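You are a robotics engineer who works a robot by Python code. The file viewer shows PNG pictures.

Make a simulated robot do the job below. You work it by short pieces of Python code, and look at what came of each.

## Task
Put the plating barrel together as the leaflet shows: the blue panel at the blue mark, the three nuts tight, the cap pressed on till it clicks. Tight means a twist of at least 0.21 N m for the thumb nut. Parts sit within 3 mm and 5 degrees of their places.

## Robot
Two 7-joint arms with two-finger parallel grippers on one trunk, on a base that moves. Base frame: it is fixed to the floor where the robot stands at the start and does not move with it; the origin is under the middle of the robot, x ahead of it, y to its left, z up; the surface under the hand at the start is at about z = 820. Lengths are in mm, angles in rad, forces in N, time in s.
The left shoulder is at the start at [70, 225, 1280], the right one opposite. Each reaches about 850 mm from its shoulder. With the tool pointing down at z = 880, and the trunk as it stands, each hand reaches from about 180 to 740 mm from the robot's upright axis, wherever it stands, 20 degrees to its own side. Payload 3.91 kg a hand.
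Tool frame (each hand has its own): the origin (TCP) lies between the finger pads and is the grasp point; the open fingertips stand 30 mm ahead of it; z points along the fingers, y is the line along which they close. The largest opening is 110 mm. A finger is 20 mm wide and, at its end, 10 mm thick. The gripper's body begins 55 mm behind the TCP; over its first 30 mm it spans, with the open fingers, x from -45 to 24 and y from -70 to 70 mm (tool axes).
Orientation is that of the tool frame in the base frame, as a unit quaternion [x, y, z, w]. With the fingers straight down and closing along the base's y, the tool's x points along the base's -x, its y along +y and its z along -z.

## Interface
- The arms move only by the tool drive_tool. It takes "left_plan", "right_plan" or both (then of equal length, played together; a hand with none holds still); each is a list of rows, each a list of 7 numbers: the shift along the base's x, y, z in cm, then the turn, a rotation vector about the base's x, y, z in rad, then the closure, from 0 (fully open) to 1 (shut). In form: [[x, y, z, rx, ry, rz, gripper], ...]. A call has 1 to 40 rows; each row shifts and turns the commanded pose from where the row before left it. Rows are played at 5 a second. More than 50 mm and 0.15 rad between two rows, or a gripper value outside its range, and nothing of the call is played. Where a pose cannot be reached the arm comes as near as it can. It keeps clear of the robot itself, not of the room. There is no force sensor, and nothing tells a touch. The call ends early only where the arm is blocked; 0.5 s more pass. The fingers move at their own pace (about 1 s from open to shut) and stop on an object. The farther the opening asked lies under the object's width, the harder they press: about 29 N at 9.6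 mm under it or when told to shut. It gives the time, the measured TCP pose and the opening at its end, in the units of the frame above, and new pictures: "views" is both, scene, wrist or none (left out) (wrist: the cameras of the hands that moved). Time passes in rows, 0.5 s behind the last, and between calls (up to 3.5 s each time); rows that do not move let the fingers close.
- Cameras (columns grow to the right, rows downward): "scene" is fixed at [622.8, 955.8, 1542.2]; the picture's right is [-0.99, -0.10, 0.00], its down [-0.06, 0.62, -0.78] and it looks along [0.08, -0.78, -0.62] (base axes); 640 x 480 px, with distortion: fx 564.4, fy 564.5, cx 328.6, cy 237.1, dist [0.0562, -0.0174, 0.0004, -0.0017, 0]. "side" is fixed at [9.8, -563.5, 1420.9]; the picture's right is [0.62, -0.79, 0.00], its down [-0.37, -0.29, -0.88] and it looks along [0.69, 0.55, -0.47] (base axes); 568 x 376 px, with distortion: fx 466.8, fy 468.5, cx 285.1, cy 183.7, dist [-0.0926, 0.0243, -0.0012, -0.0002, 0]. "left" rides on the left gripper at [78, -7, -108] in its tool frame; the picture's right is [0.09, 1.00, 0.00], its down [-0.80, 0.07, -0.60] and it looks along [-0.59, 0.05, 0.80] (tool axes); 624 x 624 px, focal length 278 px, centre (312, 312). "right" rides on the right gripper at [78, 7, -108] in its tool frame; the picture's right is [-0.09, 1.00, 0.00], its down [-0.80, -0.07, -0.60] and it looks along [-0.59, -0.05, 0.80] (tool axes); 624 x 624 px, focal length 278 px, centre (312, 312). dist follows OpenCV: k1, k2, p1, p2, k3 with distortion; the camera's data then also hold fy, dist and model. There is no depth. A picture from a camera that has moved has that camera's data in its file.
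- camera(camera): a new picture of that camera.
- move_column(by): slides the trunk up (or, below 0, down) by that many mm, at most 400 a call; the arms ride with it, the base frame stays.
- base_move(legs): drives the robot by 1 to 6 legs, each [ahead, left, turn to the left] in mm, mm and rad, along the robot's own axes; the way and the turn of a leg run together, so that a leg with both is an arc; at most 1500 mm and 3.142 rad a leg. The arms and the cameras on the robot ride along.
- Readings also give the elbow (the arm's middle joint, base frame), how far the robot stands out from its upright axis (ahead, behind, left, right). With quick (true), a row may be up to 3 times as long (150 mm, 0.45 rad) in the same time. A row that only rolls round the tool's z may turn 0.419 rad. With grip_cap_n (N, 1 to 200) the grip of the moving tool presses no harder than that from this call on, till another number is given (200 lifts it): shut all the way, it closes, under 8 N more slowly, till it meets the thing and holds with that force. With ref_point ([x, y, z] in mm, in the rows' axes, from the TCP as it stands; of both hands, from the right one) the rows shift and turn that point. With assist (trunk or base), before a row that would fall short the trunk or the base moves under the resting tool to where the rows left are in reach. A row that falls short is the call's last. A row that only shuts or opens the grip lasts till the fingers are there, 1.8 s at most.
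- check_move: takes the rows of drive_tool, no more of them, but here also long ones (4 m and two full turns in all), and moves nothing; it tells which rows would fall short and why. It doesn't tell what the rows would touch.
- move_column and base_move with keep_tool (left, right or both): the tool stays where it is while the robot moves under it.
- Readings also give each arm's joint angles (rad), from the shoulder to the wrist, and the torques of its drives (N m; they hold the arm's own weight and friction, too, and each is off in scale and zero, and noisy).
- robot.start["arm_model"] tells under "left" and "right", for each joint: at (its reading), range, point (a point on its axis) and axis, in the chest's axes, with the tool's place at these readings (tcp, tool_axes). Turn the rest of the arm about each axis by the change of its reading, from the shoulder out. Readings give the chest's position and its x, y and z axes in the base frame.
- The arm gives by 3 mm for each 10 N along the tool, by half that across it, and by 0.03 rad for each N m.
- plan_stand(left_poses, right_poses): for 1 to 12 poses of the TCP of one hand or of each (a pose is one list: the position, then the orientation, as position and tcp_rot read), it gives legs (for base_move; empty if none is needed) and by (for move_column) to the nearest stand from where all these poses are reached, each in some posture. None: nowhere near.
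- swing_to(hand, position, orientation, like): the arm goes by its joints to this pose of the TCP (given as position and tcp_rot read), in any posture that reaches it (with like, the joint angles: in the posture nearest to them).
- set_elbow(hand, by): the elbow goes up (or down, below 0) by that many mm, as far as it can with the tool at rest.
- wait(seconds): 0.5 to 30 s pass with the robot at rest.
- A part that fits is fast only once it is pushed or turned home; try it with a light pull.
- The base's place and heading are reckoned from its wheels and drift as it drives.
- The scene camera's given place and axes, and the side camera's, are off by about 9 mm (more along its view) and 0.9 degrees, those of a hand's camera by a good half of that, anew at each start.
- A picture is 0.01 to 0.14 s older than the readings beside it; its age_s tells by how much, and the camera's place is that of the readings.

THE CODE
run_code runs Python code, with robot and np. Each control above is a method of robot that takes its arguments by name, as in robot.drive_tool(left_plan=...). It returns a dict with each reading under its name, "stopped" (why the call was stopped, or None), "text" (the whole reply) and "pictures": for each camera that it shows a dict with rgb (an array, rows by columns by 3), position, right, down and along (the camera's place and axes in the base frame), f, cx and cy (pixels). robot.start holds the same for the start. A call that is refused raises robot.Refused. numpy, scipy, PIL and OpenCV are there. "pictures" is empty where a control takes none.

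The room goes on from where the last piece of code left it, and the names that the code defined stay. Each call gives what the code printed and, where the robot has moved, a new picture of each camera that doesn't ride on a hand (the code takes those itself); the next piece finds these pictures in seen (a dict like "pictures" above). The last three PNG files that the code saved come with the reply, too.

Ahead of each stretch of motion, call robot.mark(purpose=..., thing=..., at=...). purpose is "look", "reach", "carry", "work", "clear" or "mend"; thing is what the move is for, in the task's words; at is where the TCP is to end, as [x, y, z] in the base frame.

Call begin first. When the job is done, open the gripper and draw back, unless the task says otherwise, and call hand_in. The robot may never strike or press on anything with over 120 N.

Request:
begin()

```text
The code runs in /workdir/runs/start0.
clock: 0.0
left_position: [412.8, 263.7, 1121.4]
left_tcp_rot: [0.0, 1.0, 0.0, -0.002]
left_grip_width: 110.0
left_joint angles: [2.381, 0.991, -2.166, 2.086, -1.464, 0.41, 2.56]
left_joint torques: [13.05, -3.9, 4.55, -3.12, -0.12, 0.1, 0.04]
left_elbow: [200.1, 466.5, 1399.4]
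right_position: [540.3, -179.0, 1166.4]
right_tcp_rot: [-0.001, 1.0, 0.0, -0.001]
right_grip_width: 110.3
right_joint angles: [2.211, 0.48, -2.077, 1.464, -1.461, 0.571, 2.442]
right_joint torques: [16.26, -1.25, 7.66, -4.85, -0.23, 0.09, 0.11]
right_elbow: [296.0, -347.0, 1434.6]
trunk travel left (down, up): [-775.0, 165.0]
robot x, y, heading: [-1.0, -2.1, -0.0]
stands out: [593.0, 265.0, 544.0, 427.0]
chest position: [5.6, -0.2, 1280.8]
chest axes: [[1.0, 0.0, -0.0041], [0.0, 1.0, -0.0006], [0.0041, 0.0006, 1.0]]
at 0 s; pictures: scene, side
```

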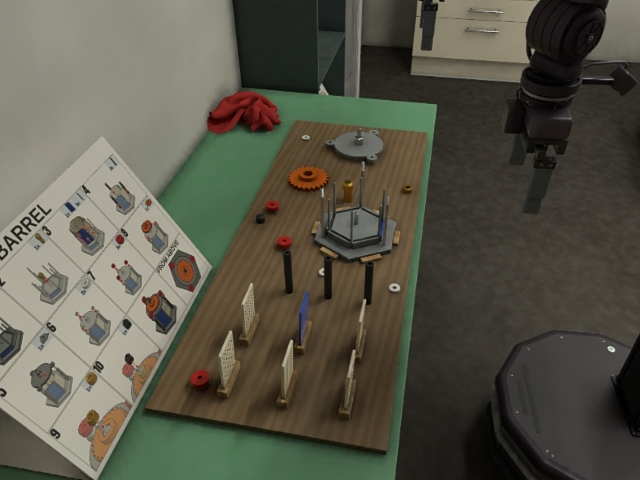

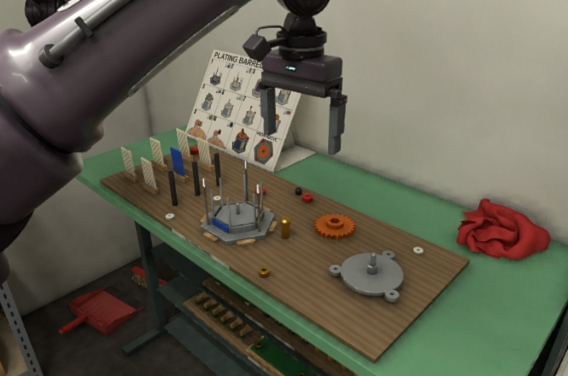

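```python
import numpy as np, cv2
from PIL import Image
print(robot.start.keys())
P={}
for c in ['scene','side','left','right']:
    r=robot.camera(camera=c)
    p=r['pictures'][c]; P[c]=p
    print(c,{k:v for k,v in p.items() if k!='rgb'})
    Image.fromarray(p['rgb']).save(f'{c}0.png')
print(robot.start['arm_model'])
print(robot.start['text'])
```

```text
dict_keys(['stopped', 'text', 'clock', 'left_position', 'left_tcp_rot', 'left_grip_width', 'left_joint angles', 'left_joint torques', 'left_elbow', 'right_position', 'right_tcp_rot', 'right_grip_width', 'right_joint angles', 'right_joint torques', 'right_elbow', 'trunk travel left (down, up)', 'robot x, y, heading', 'stands out', 'chest position', 'chest axes', 'pictures', 'arm_model'])
scene {'position': array([ 622.8,  955.8, 1542.2]), 'right': array([-0.9949, -0.101 ,  0.    ]), 'down': array([-0.0631,  0.6216, -0.7808]), 'along': array([ 0.0789, -0.7768, -0.6248]), 'f': 564.4, 'cx': 328.6, 'cy': 237.1, 'fy': 564.5, 'dist': array([ 0.0562, -0.0174,  0.0004, -0.0017,  0.    ]), 'model': 'radial', 'age_s': 0.127}
side {'position': array([   9.8, -563.5, 1420.9]), 'right': array([ 0.6185, -0.7858,  0.    ]), 'down': array([-0.3687, -0.2902, -0.8831]), 'along': array([ 0.6939,  0.5461, -0.4692]), 'f': 466.8, 'cx': 285.1, 'cy': 183.7, 'fy': 468.5, 'dist': array([-0.0926,  0.0243, -0.0012, -0.0002,  0.    ]), 'model': 'radial', 'age_s': 0.105}
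left {'position': array([ 335.9,  257.6, 1230.4]), 'right': array([-8.760e-02,  9.962e-01,  7.000e-04]), 'down': array([0.8018, 0.0701, 0.5934]), 'along': array([ 0.5911,  0.0526, -0.8049]), 'f': 278.0, 'cx': 312.0, 'cy': 312.0, 'age_s': 0.129}
right {'position': array([ 463.4, -171.9, 1275.1]), 'right': array([ 0.0874,  0.9962, -0.001 ]), 'down': array([ 0.8019, -0.0698,  0.5934]), 'along': array([ 0.591 , -0.0527, -0.8049]), 'f': 278.0, 'cx': 312.0, 'cy': 312.0, 'age_s': 0.107}
{'left': {'at': [2.38063, 0.99082, -2.16595, 2.08619, -1.46451, 0.41085, 2.55987], 'range': [[-1.15192, 2.96706], [-0.40143, 2.56563], [-2.56563, 2.56563], [0.03491, 2.51327], [-1.46608, 1.46608], [-2.00713, 2.00713], [-3.00197, 3.00197]], 'point': [[64.7, 154.2, 0.6], [64.7, 224.2, 0.6], [98.6, 299.5, 36.5], [195.3, 466.0, 122.6], [376.7, 246.1, 104.1], [402.2, 262.6, 35.5], [402.6, 262.7, -19.5]], 'axis': [[0.0, -1.0, -0.0006], [-0.727, -0.0004, 0.6866], [-0.3763, -0.8362, -0.3989], [0.28, 0.3078, -0.9093], [-0.7627, -0.5039, -0.4054], [-0.55, 0.8352, -0.0033], [-0.0073, -0.0009, 1.0]], 'slides': [False, False, False, False, False, False, False], 'tcp': [403.6, 262.8, -154.5], 'tool_axes': [[-1.0, -0.0007, -0.0073], [-0.0007, 1.0, 0.0009], [0.0073, 0.0009, -1.0]]}, 'right': {'at': [2.2122, 0.48066, -2.07712, 1.46468, -1.46154, 0.5716, 2.44154], 'range': [[-1.15192, 2.96706], [-0.40143, 2.56563], [-2.56563, 2.56563], [0.03491, 2.51327], [-1.46608, 1.46608], [-2.00713, 2.00713], [-3.00197, 3.00197]], 'point': [[64.7, -155.8, 0.4], [64.7, -225.8, 0.3], [128.5, -267.4, 48.3], [289.5, -349.0, 157.4], [497.9, -154.1, 143.7], [529.4, -180.2, 80.8], [529.8, -180.2, 25.8]], 'axis': [[0.0, -1.0, -0.0006], [0.6016, 0.0005, -0.7988], [0.7083, -0.4626, 0.5332], [-0.347, 0.4296, 0.8337], [0.6392, -0.5422, 0.5454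], [0.6444, 0.7647, 0.005], [0.0073, 0.0004, -1.0]], 'slides': [False, False, False, False, False, False, False], 'tcp': [530.8, -180.1, -109.2], 'tool_axes': [[-1.0, 0.0001, -0.0073], [0.0001, 1.0, 0.0004], [0.0073, 0.0004, -1.0]]}}
clock: 0.0
left_position: [412.8, 263.7, 1121.4]
left_tcp_rot: [0.0, 1.0, 0.0, -0.002]
left_grip_width: 110.0
left_joint angles: [2.381, 0.991, -2.166, 2.086, -1.464, 0.41, 2.56]
left_joint torques: [13.05, -3.9, 4.55, -3.12, -0.12, 0.1, 0.04]
left_elbow: [200.1, 466.5, 1399.4]
right_position: [540.3, -179.0, 1166.4]
right_tcp_rot: [-0.001, 1.0, 0.0, -0.001]
right_grip_width: 110.3
right_joint angles: [2.211, 0.48, -2.077, 1.464, -1.461, 0.571, 2.442]
right_joint torques: [16.26, -1.25, 7.66, -4.85, -0.23, 0.09, 0.11]
right_elbow: [296.0, -347.0, 1434.6]
trunk travel left (down, up): [-775.0, 165.0]
robot x, y, heading: [-1.0, -2.1, -0.0]
stands out: [593.0, 265.0, 544.0, 427.0]
chest position: [5.6, -0.2, 1280.8]
chest axes: [[1.0, 0.0, -0.0041], [0.0, 1.0, -0.0006], [0.0041, 0.0006, 1.0]]
at 0 s; pictures: side0.png, left0.png, right0.png
```

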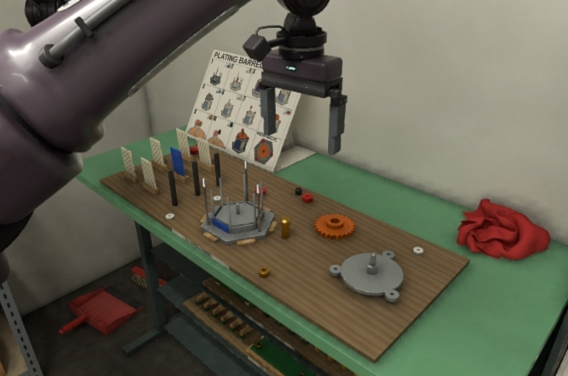

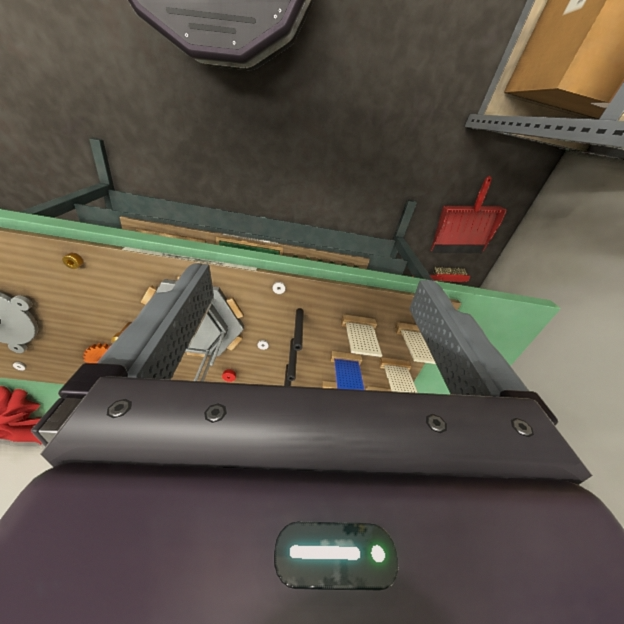

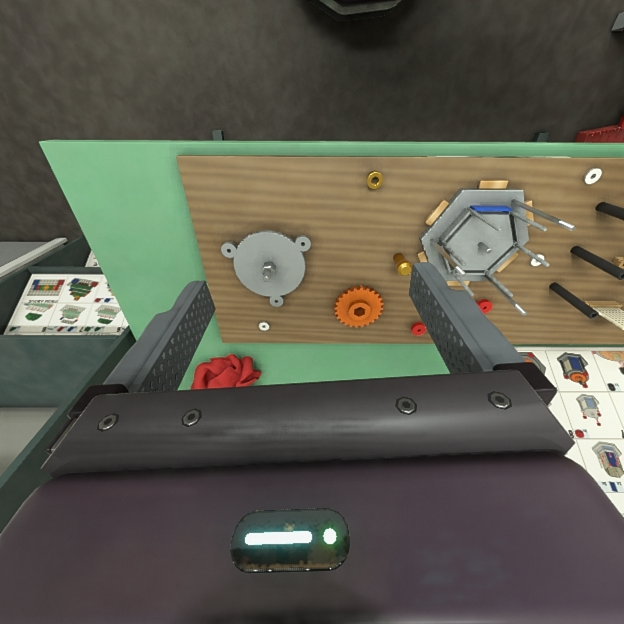

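```python
def crop(img,x0,y0,x1,y1,s,name=None):
    c=cv2.resize(img[y0:y1,x0:x1],None,fx=s,fy=s,interpolation=cv2.INTER_CUBIC)
    if name: Image.fromarray(c).save(name)
    return c
sc=P['scene']['rgb']
src=np.float32([[-55,255],[103,137],[213,268],[96,478]])
# rectify
src=np.float32([[103,137],[213,268],[96,478],[-75,330]])
dst=np.float32([[1300,20],[1300,1000],[100,1000],[100,20]])
H=cv2.getPerspectiveTransform(src,dst)
Image.fromarray(cv2.warpPerspective(sc,H,(1340,1040),flags=cv2.INTER_LANCZOS4)).save('a.png')
crop(P['side']['rgb'],180,40,310,180,8,'b.png')
crop(sc,140,100,450,460,3.5,'c.png')
```

```text
at 0 s; pictures: a.png, b.png, c.png
```

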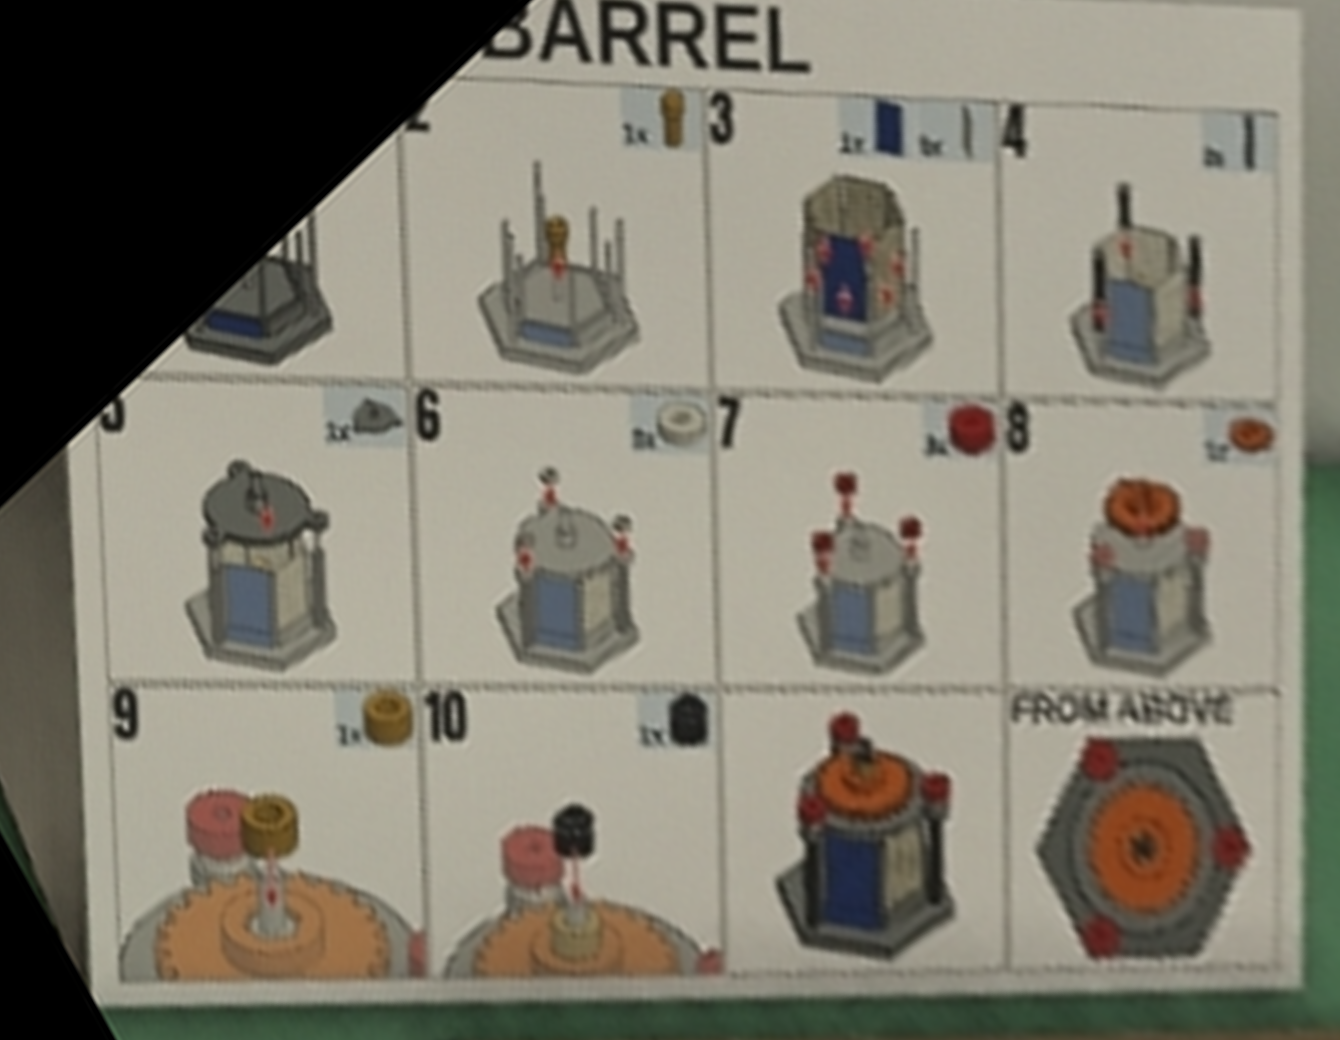

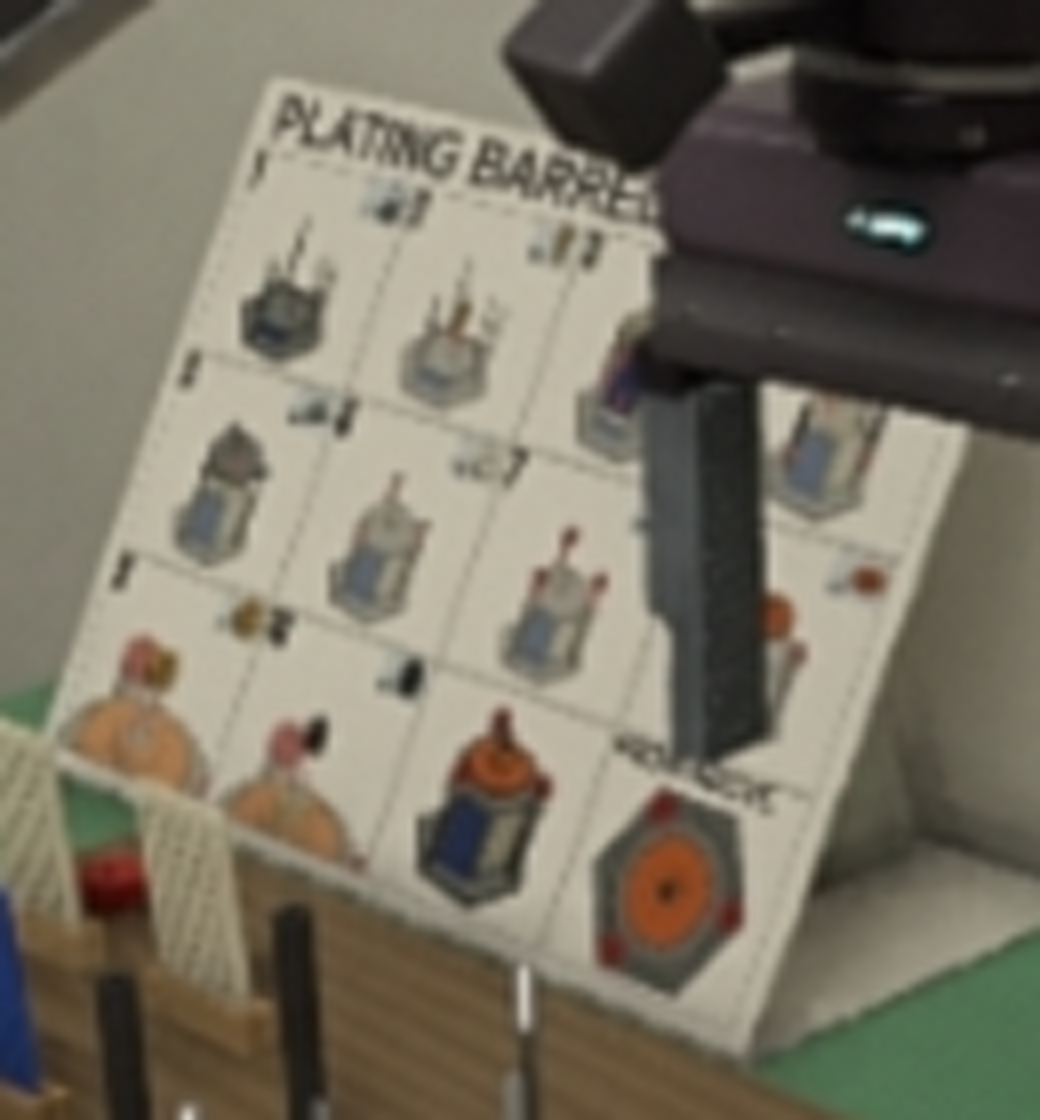

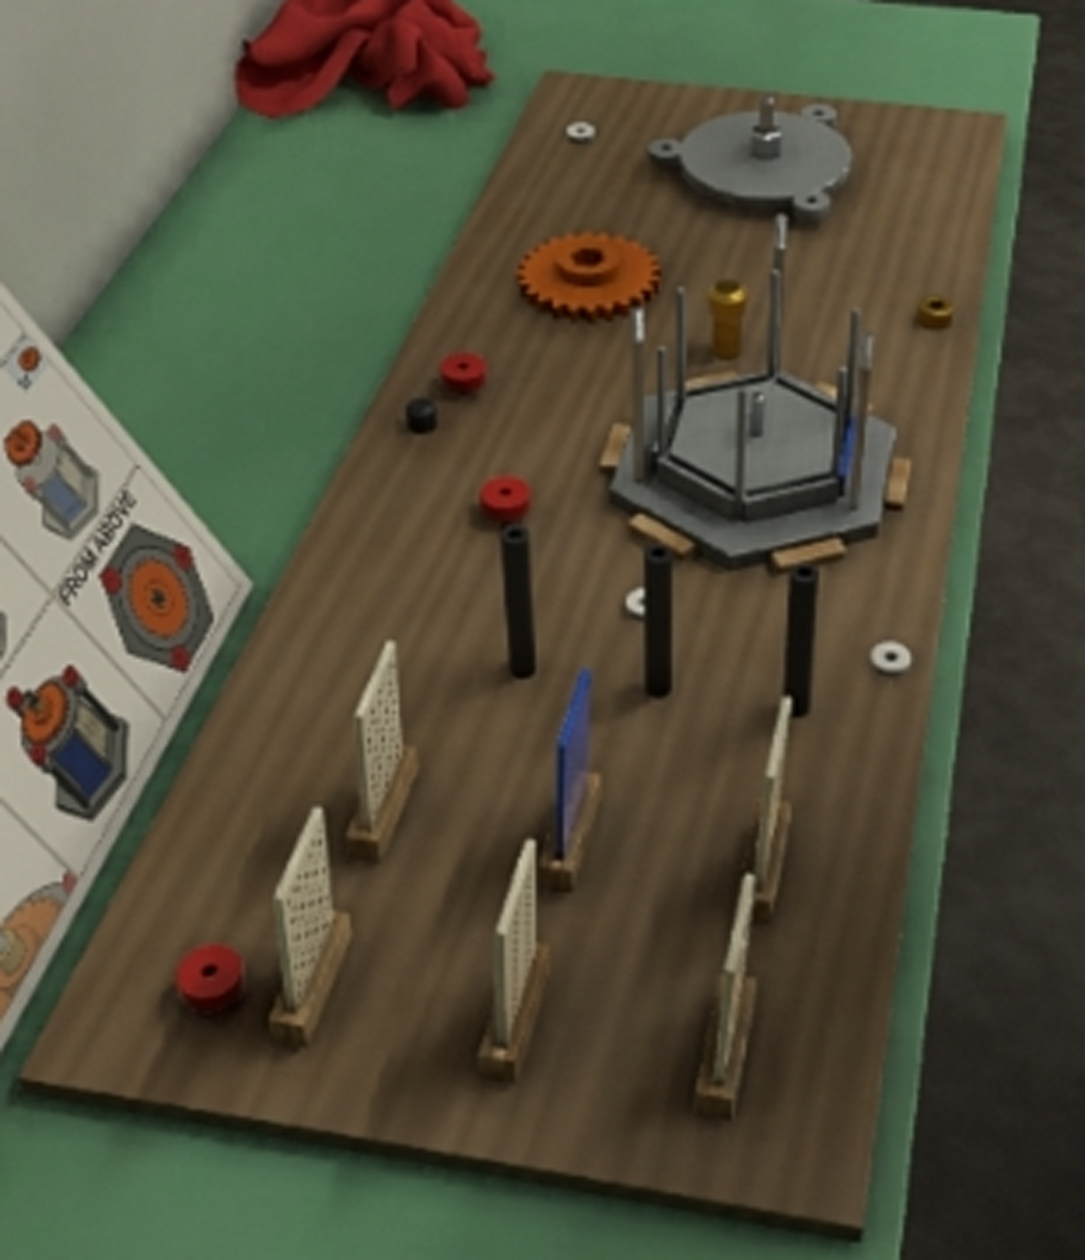

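```python
import time,os
print(os.getcwd(), os.listdir('.'))
def grab(c,n=1):
    ims=[];
    for i in range(n):
        r=robot.camera(camera=c); p=r['pictures'][c]; ims.append(p['rgb'].astype(np.float32))
    p=dict(p); p['rgbf']=np.mean(ims,0); p['rgb']=np.clip(p['rgbf']+0.5,0,255).astype(np.uint8); p['raw']=ims
    p['reading']={k:v for k,v in r.items() if k not in('pictures',)}
    return p
t=time.time()
p=grab('right',4); print(time.time()-t, np.std(p['raw'][0]-p['raw'][1]), p['reading'])
P['right']=p
crop(p['rgb'],400,150,624,350,5,'a.png')
crop(p['rgb'],200,150,440,350,5,'b.png')
crop(P['side']['rgb'],90,110,480,360,3.5,'c.png')
```

```text
/workdir/runs/start0 ['now.json', '.link', 'left0.png', '.new', 'a.png', '.mark', 'c.png', 'side0.png', '.shown', 'right0.png', 'scene0.png', 'printed.txt', 'pics', 'b.png']
4.255695581436157 1.5333219 {'stopped': None, 'text': 'taken', 'taken': ''}
at 0 s; pictures: a.png, b.png, c.png
```

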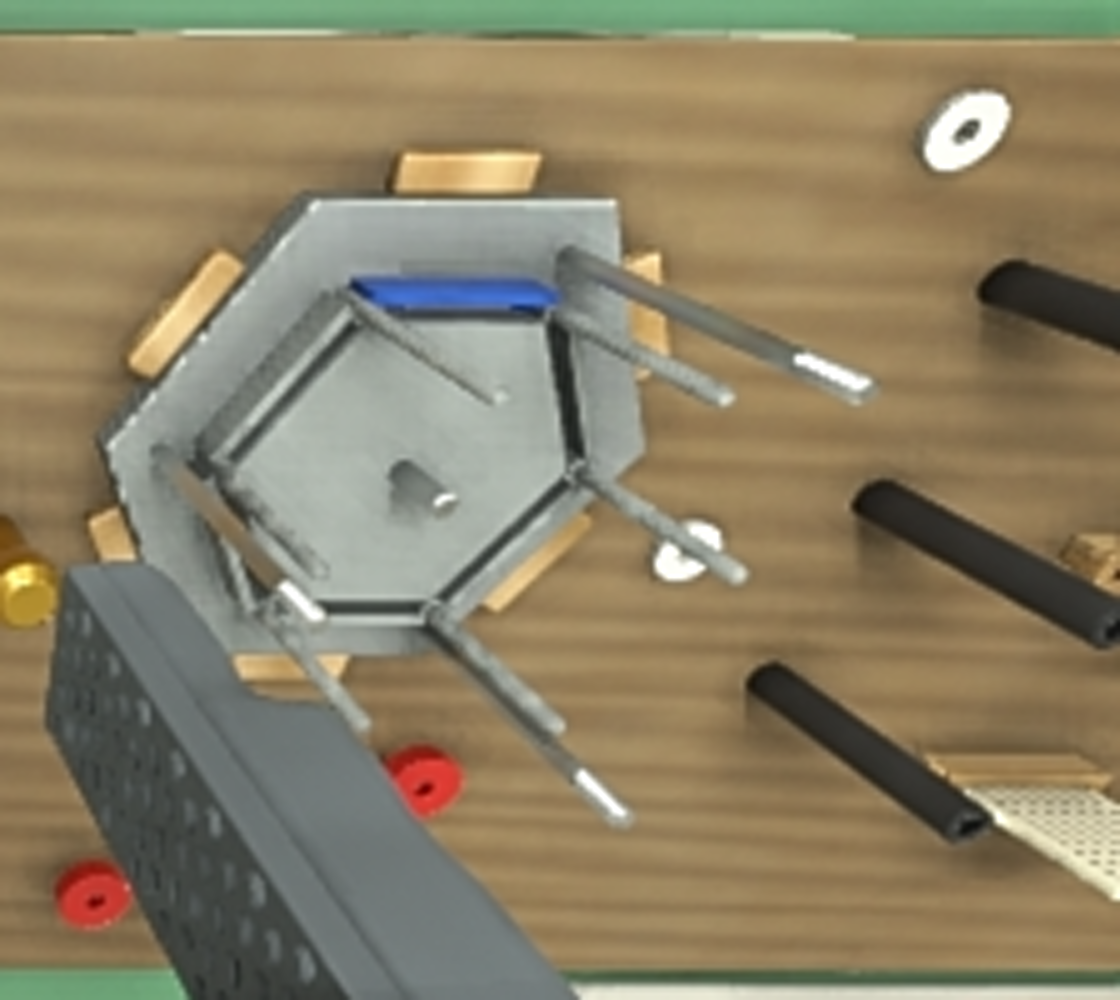

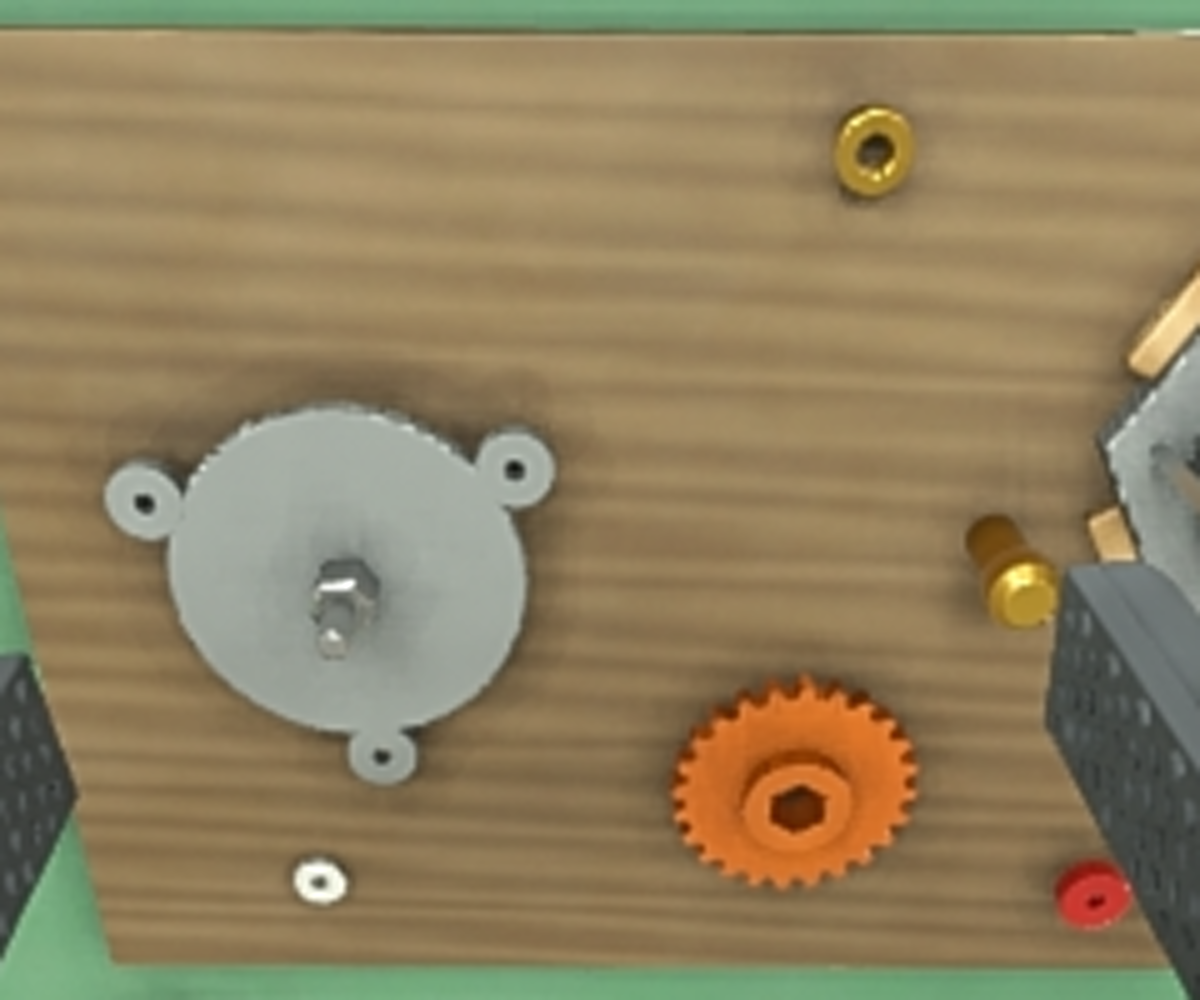

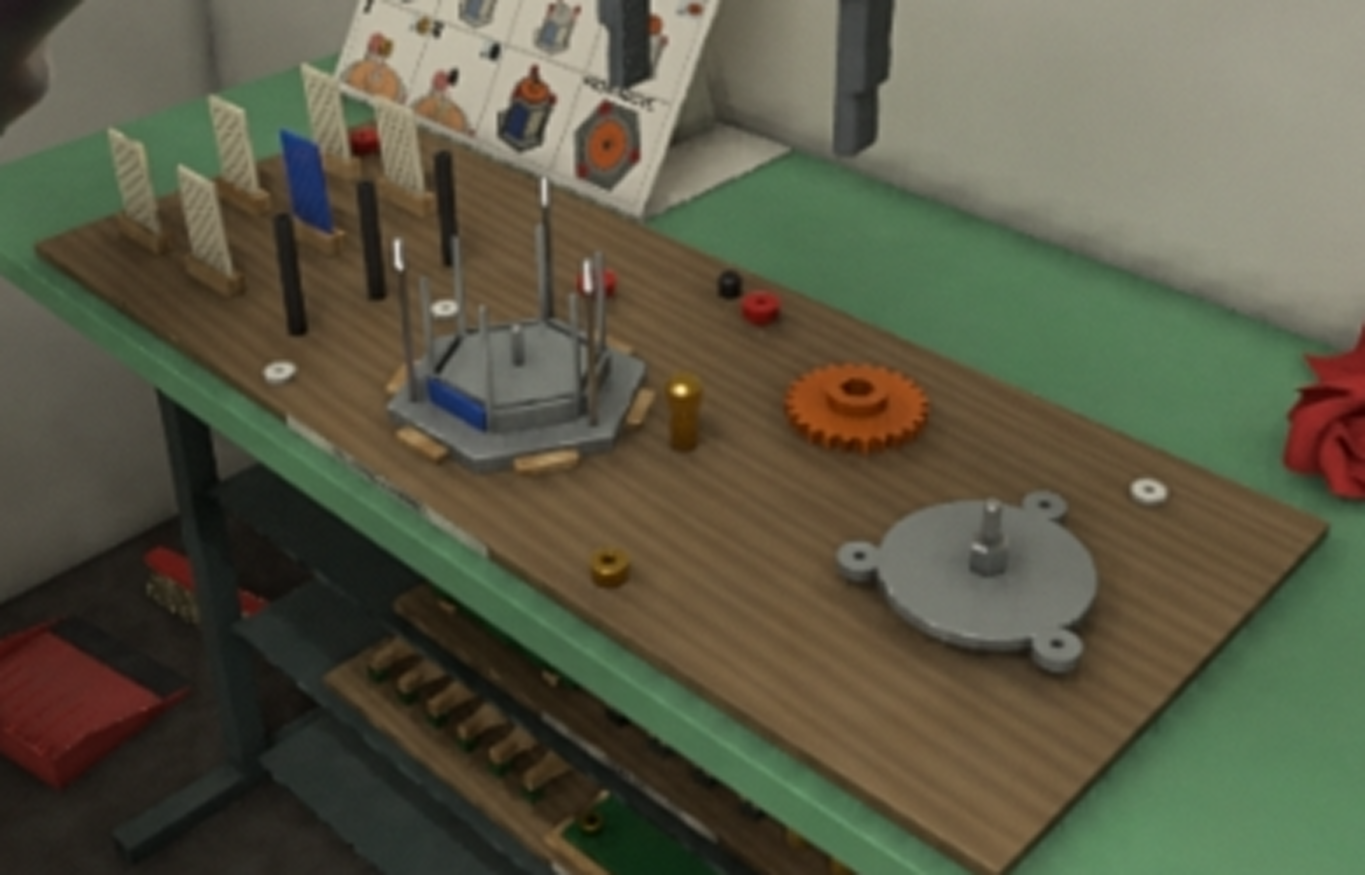

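```python
lib='''
import numpy as np, cv2, pickle, time
from PIL import Image
from scipy.spatial.transform import Rotation as Rot
from scipy.optimize import least_squares
from scipy import ndimage as ndi
np.set_printoptions(precision=3,suppress=True,linewidth=160)
def camR(p):
    R=np.array([p['right'],p['down'],p['along']],float).T
    u,s,vt=np.linalg.svd(R); return u@vt
class Cam:
    def __init__(s,C,R,f,fy,cx,cy,dist=None):
        s.C=np.array(C,float); s.R=R; s.f=f; s.fy=fy; s.cx=cx; s.cy=cy; s.dist=None if dist is None else np.array(dist,float)
    def pert(s,d):
        return Cam(s.C+s.R@d[:3], s.R@Rot.from_rotvec(d[3:6]).as_matrix(), s.f,s.fy,s.cx,s.cy,s.dist)
    def proj(s,X):
        X=np.asarray(X,float); q=(X-s.C)@s.R
        x=q[...,0]/q[...,2]; y=q[...,1]/q[...,2]
        if s.dist is not None:
            k1,k2,p1,p2,k3=s.dist; r2=x*x+y*y; g=1+k1*r2+k2*r2**2+k3*r2**3
            x,y=x*g+2*p1*x*y+p2*(r2+2*x*x), y*g+p1*(r2+2*y*y)+2*p2*x*y
        return np.stack([s.cx+s.f*x,s.cy+s.fy*y],-1)
    def ray(s,uv):
        uv=np.asarray(uv,float); x0=(uv[...,0]-s.cx)/s.f; y0=(uv[...,1]-s.cy)/s.fy; x,y=x0.copy(),y0.copy()
        if s.dist is not None:
            k1,k2,p1,p2,k3=s.dist
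            for i in range(15):
                r2=x*x+y*y; g=1+k1*r2+k2*r2**2+k3*r2**3
                x,y=(x0-2*p1*x*y-p2*(r2+2*x*x))/g,(y0-p1*(r2+2*y*y)-2*p2*x*y)/g
        d=np.stack([x,y,np.ones_like(x)],-1)@s.R.T
        return d/np.linalg.norm(d,axis=-1,keepdims=True)
    def atz(s,uv,z):
        d=s.ray(uv); return s.C+d*((z-s.C[2])/d[...,2])[...,None]
def mkcam(p):
    return Cam(p['position'],camR(p),p['f'],p.get('fy',p['f']),p['cx'],p['cy'],p.get('dist'))
def tri(cams,uvs):
    A=np.zeros((3,3));b=np.zeros(3)
    for c,uv in zip(cams,uvs):
        d=c.ray(uv); M=np.eye(3)-np.outer(d,d); A+=M; b+=M@c.C
    X=np.linalg.solve(A,b)
    r=least_squares(lambda X:np.concatenate([c.proj(X)-uv for c,uv in zip(cams,uvs)]),X)
    return r.x,r.fun
def gcrop(img,x0,y0,x1,y1,s,name=None,step=10,pts=None,lines=None,gamma=1.0,grid=True):
    x0,y0,x1,y1=[int(v) for v in (x0,y0,x1,y1)]
    pad=400; im=cv2.copyMakeBorder(img,pad,pad,pad,pad,cv2.BORDER_CONSTANT)
    c=cv2.resize(im[y0+pad:y1+pad,x0+pad:x1+pad],None,fx=s,fy=s,interpolation=cv2.INTER_CUBIC)
    if gamma!=1: c=255*(np.clip(c,0,255)/255.)**gamma
    c=np.ascontiguousarray(np.clip(c,0,255).astype(np.uint8))
    if grid:
      for x in range(-(-x0//step)*step,x1,step):
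        u=int((x-x0)*s); cv2.line(c,(u,0),(u,8),(255,255,0),1); cv2.putText(c,str(x),(u+2,20),0,0.4,(255,255,0),1,cv2.LINE_AA)
      for y in range(-(-y0//step)*step,y1,step):
        v=int((y-y0)*s); cv2.line(c,(0,v),(8,v),(255,255,0),1); cv2.putText(c,str(y),(10,v+4),0,0.4,(255,255,0),1,cv2.LINE_AA)
    def T(p): return ((np.asarray(p,float)-[x0,y0])*s-0.5)
    if lines is not None:
        for L in lines:
            col=(0,255,0)
            if isinstance(L,tuple): L,col=L
            cv2.polylines(c,[np.round(np.clip(T(L),-1e5,1e5)*16).astype(np.int32)],False,col,1,cv2.LINE_AA,4)
    if pts is not None:
        for p in pts:
            u,v=np.round(np.clip(T(p),-1e5,1e5)).astype(int); cv2.drawMarker(c,(int(u),int(v)),(255,0,255),cv2.MARKER_CROSS,9,1)
    if name: Image.fromarray(c).save(name)
    return c
'''
open('/workdir/lib.py','w').write(lib); exec(lib)
for c in ['scene','side','left']: P[c]=grab(c,4)
gcrop(P['scene']['rgb'],280,110,440,290,7,'a.png')
gcrop(P['side']['rgb'],150,140,310,290,8,'b.png')
gcrop(P['side']['rgb'],300,200,480,370,7,'c.png')
```

```text
at 0 s; pictures: a.png, b.png, c.png
```

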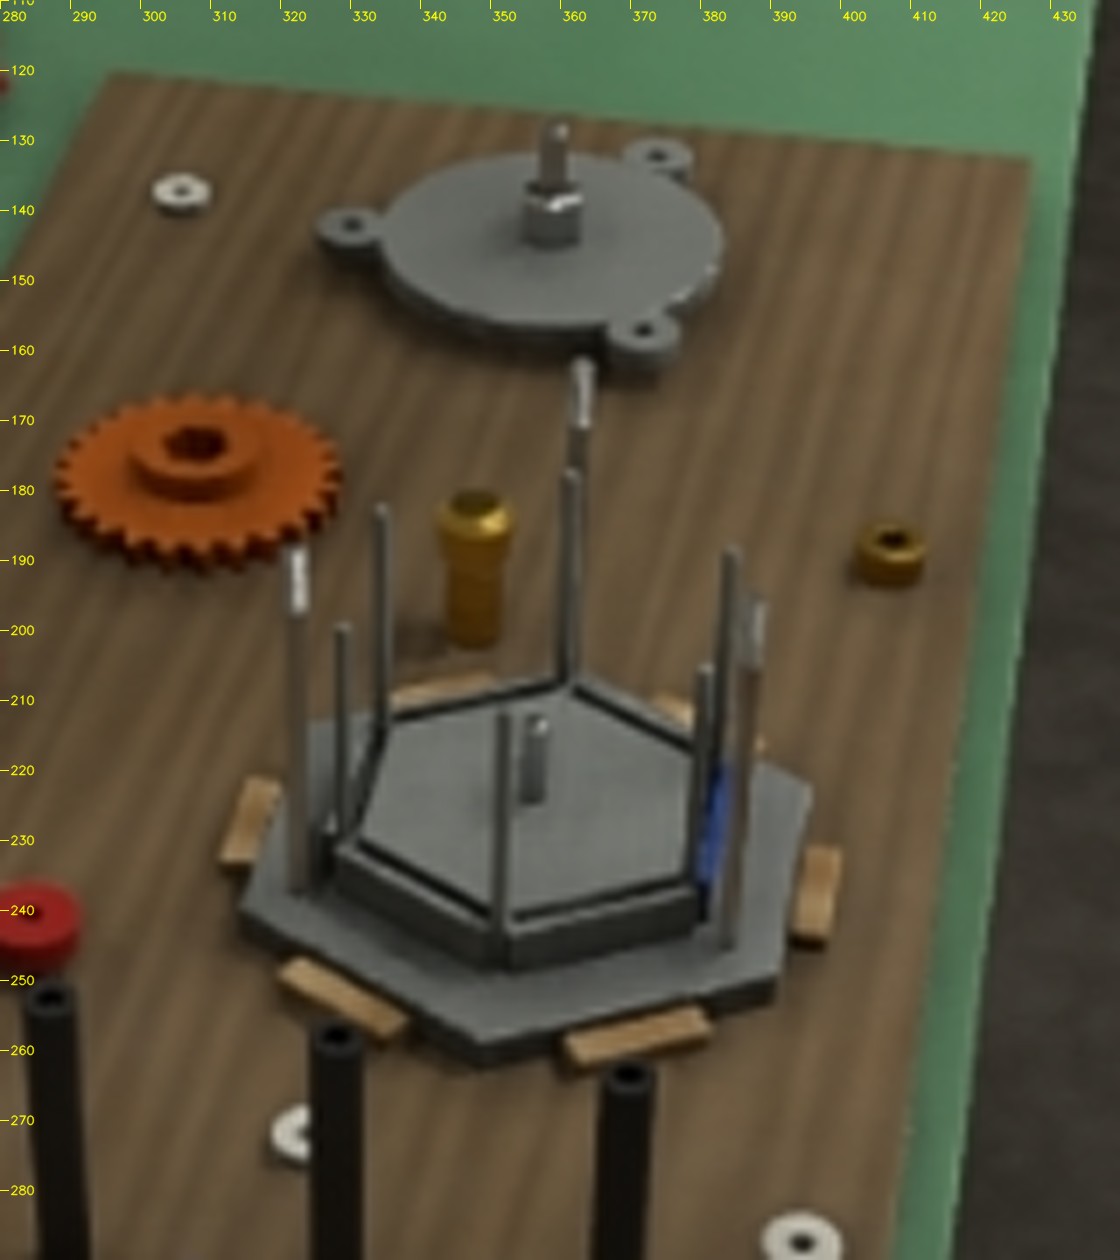

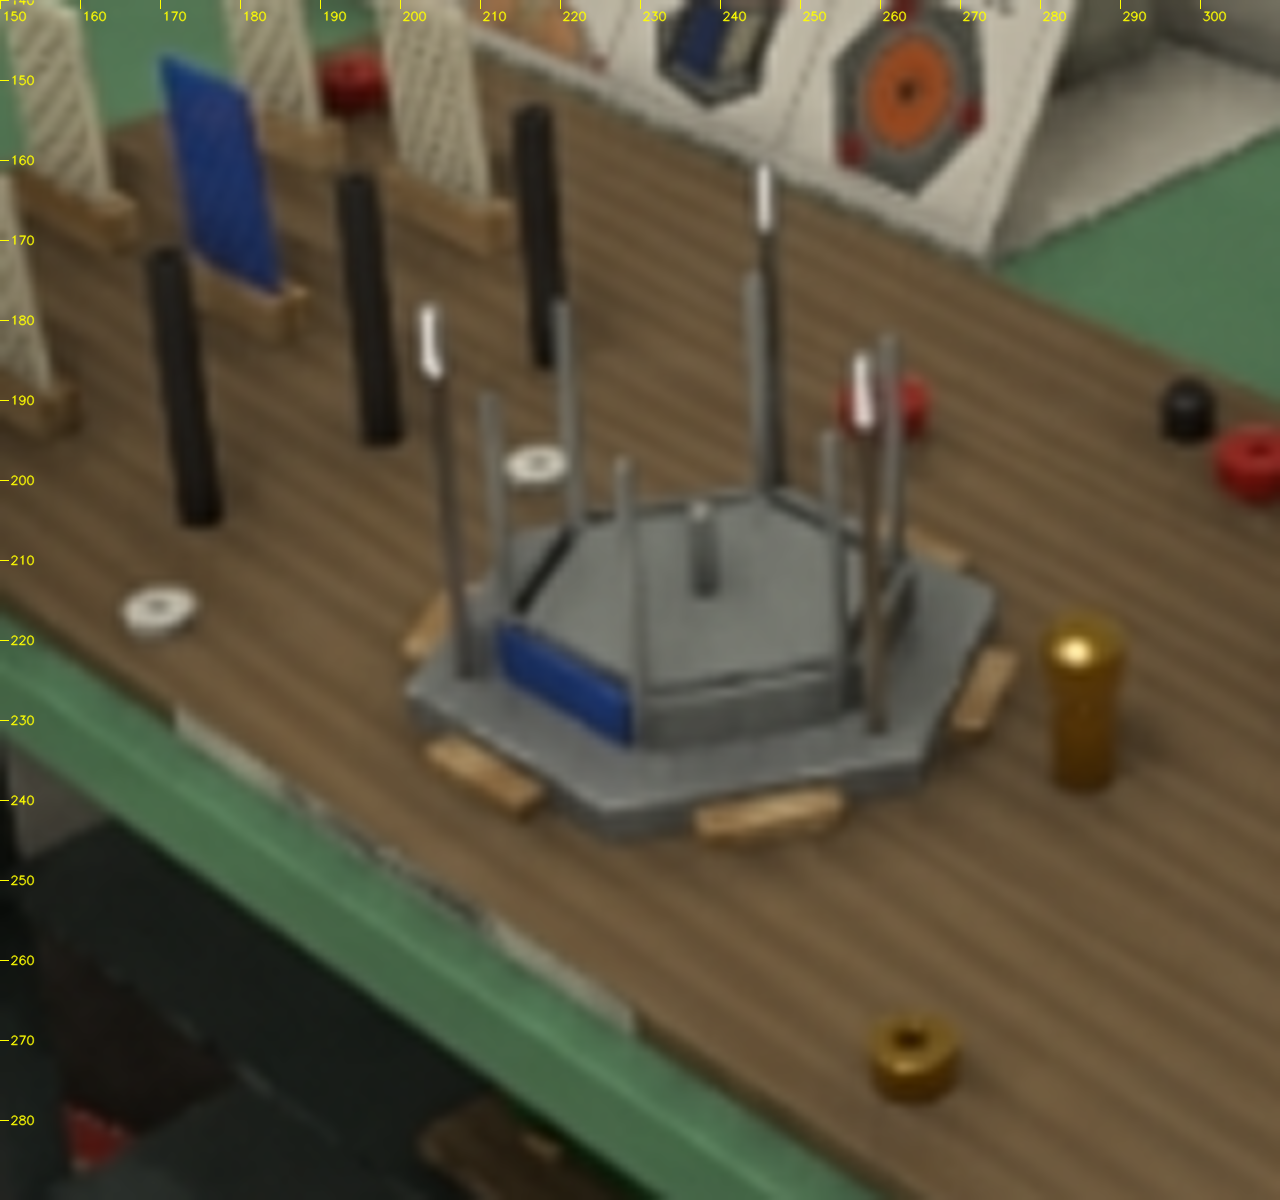

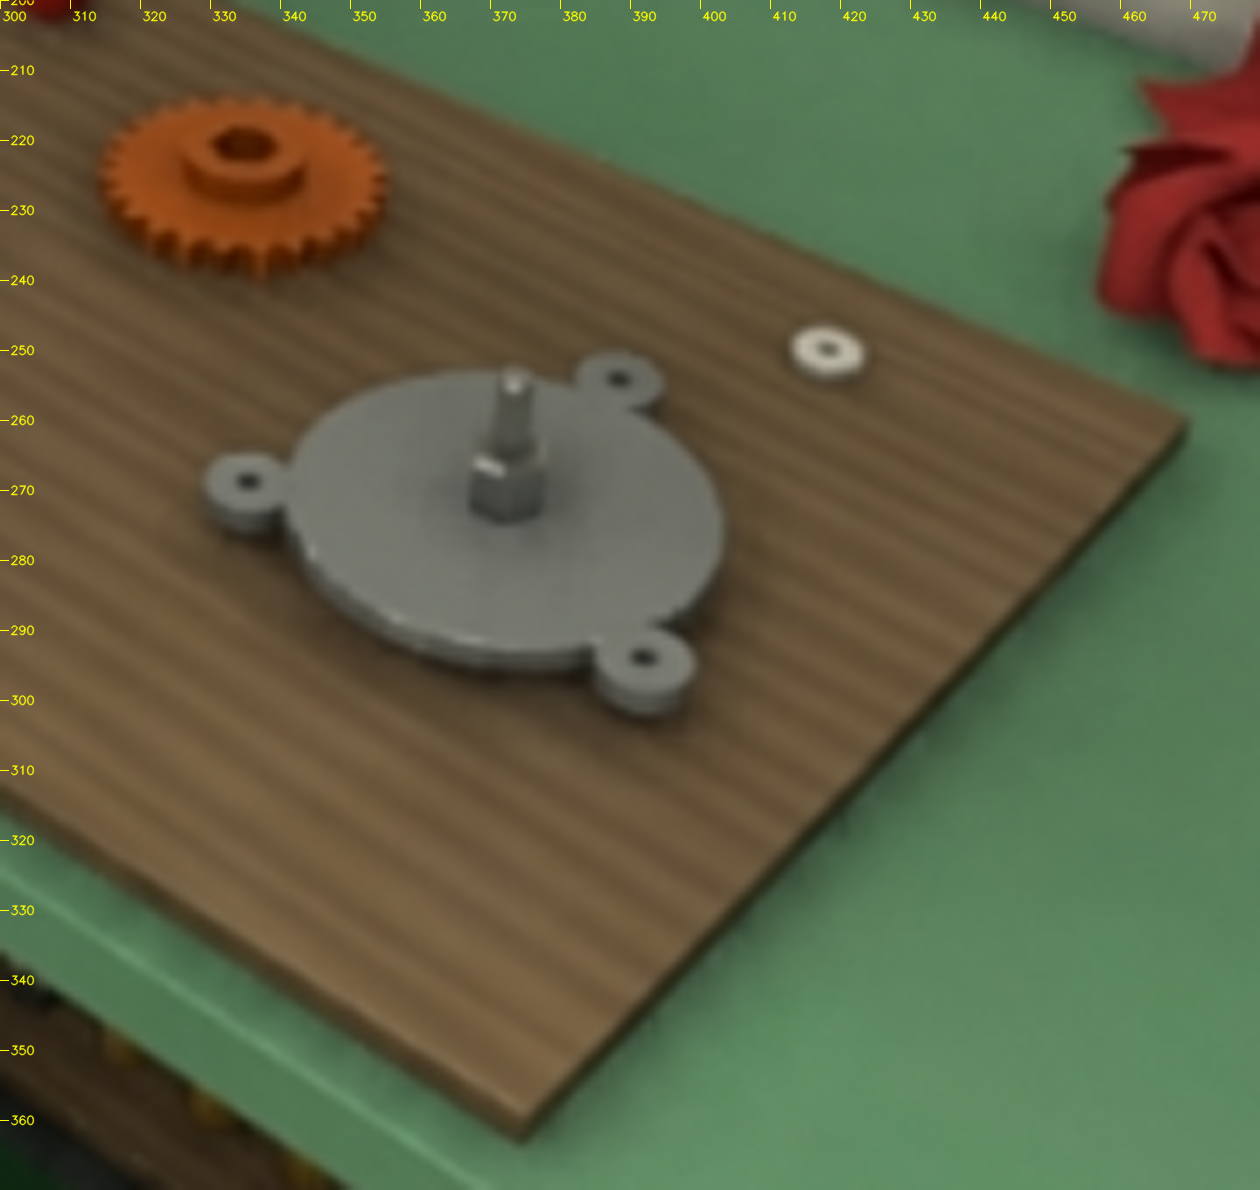

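```python
gcrop(P['scene']['rgb'],140,270,410,460,5,'a.png')
gcrop(P['side']['rgb'],90,115,230,215,9,'b.png')
gcrop(P['left']['rgb'],190,255,470,400,5,'c.png')
```

```text
at 0 s; pictures: a.png, b.png, c.png
```

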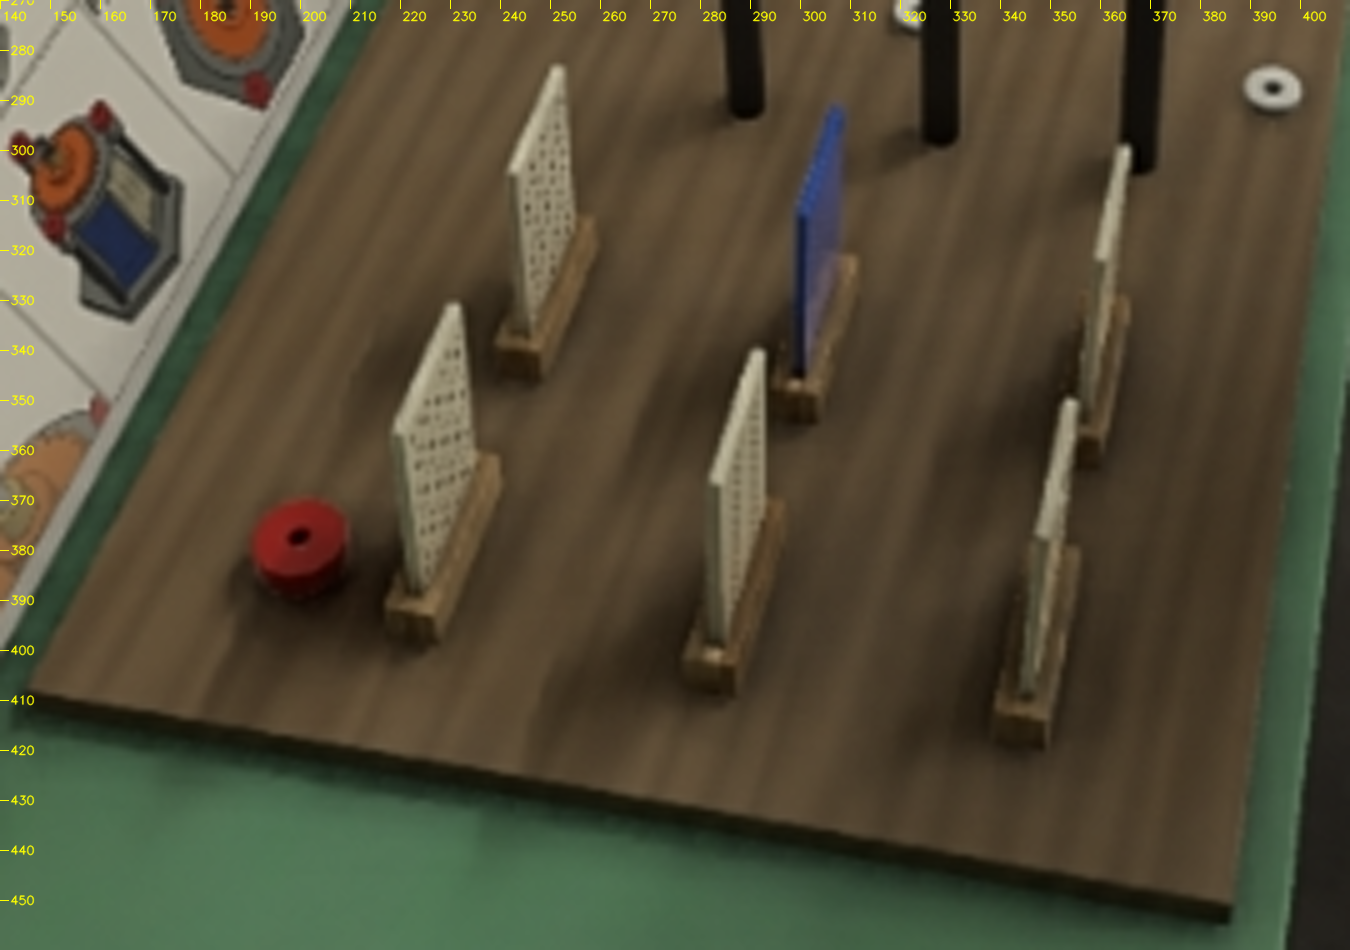

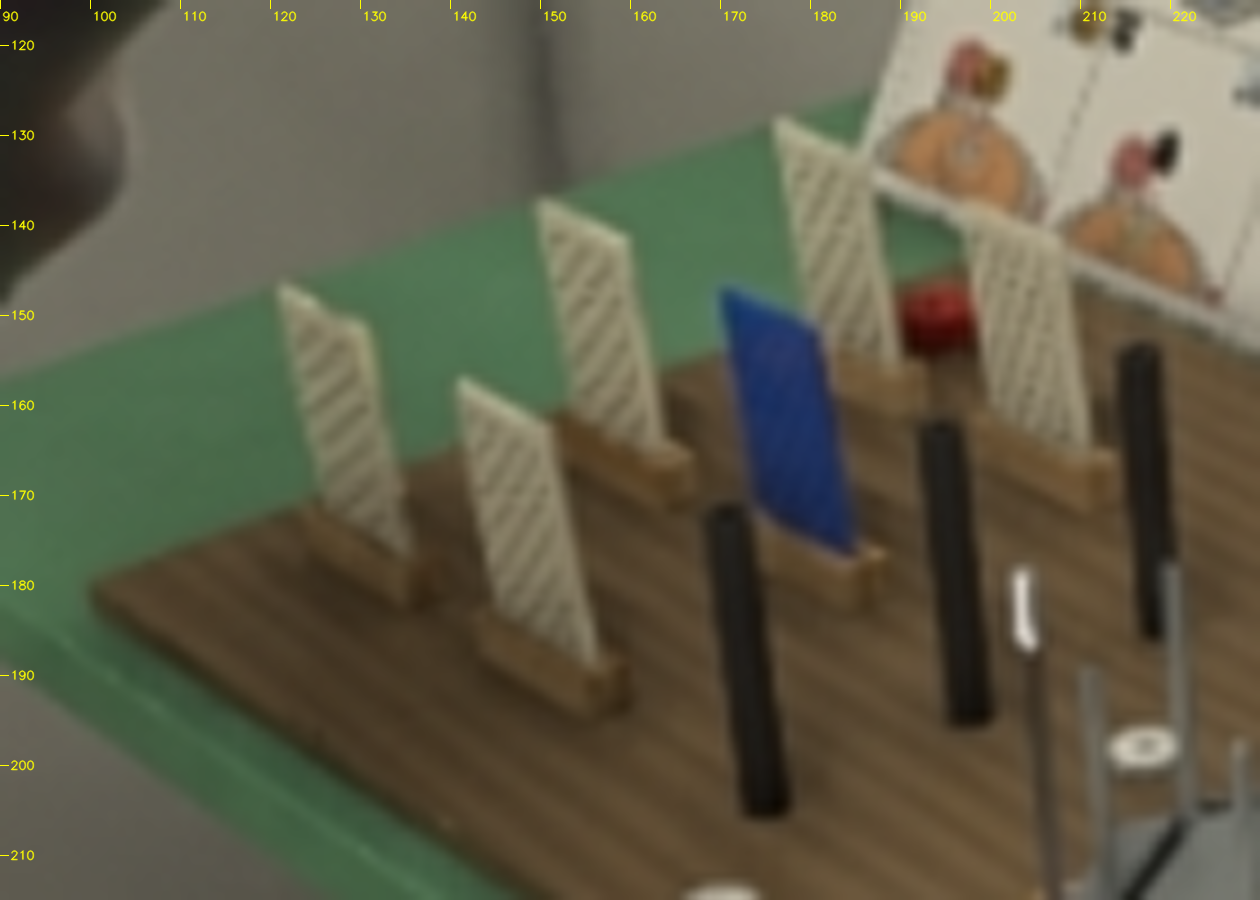

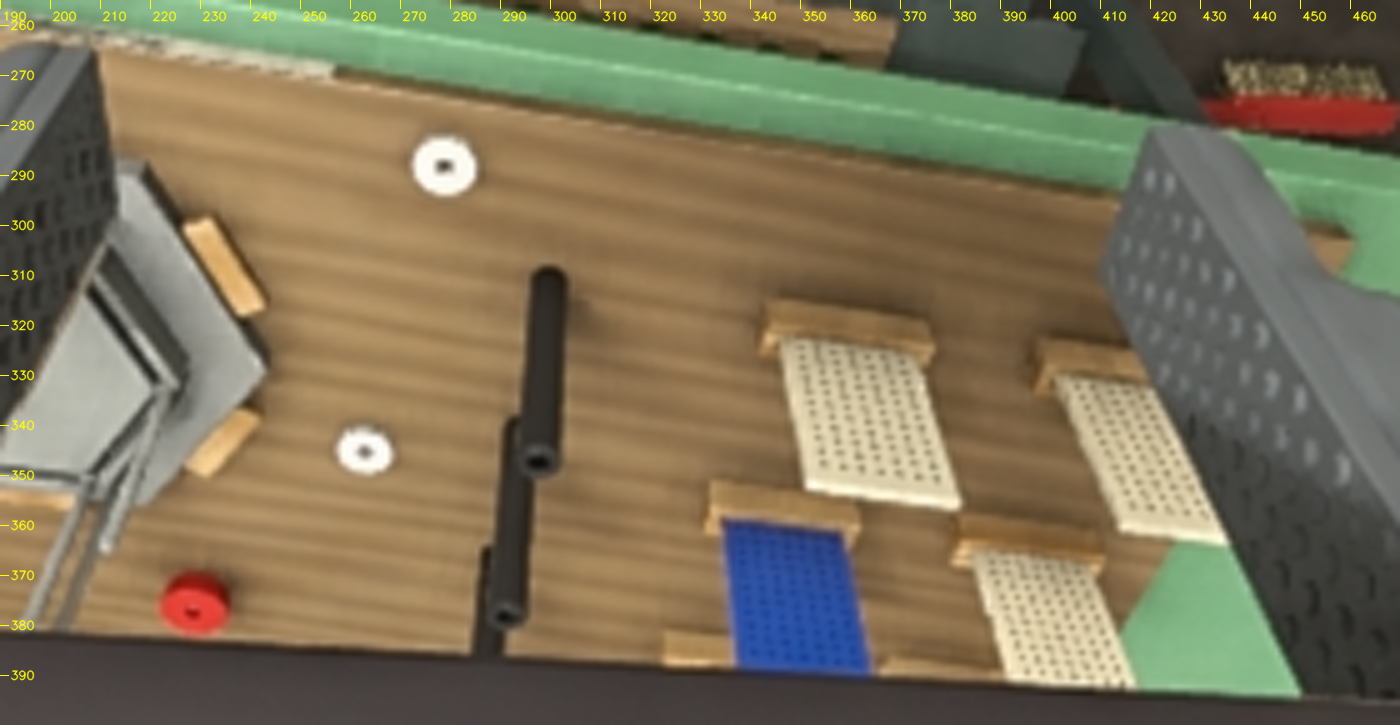

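```python
gcrop(P['scene']['rgb'],240,190,320,260,10,'a.png')
gcrop(P['left']['rgb'],0,230,220,400,6,'b.png')
gcrop(P['right']['rgb'],150,140,460,440,4,'c.png')
```

```text
at 0 s; pictures: a.png, b.png, c.png
```

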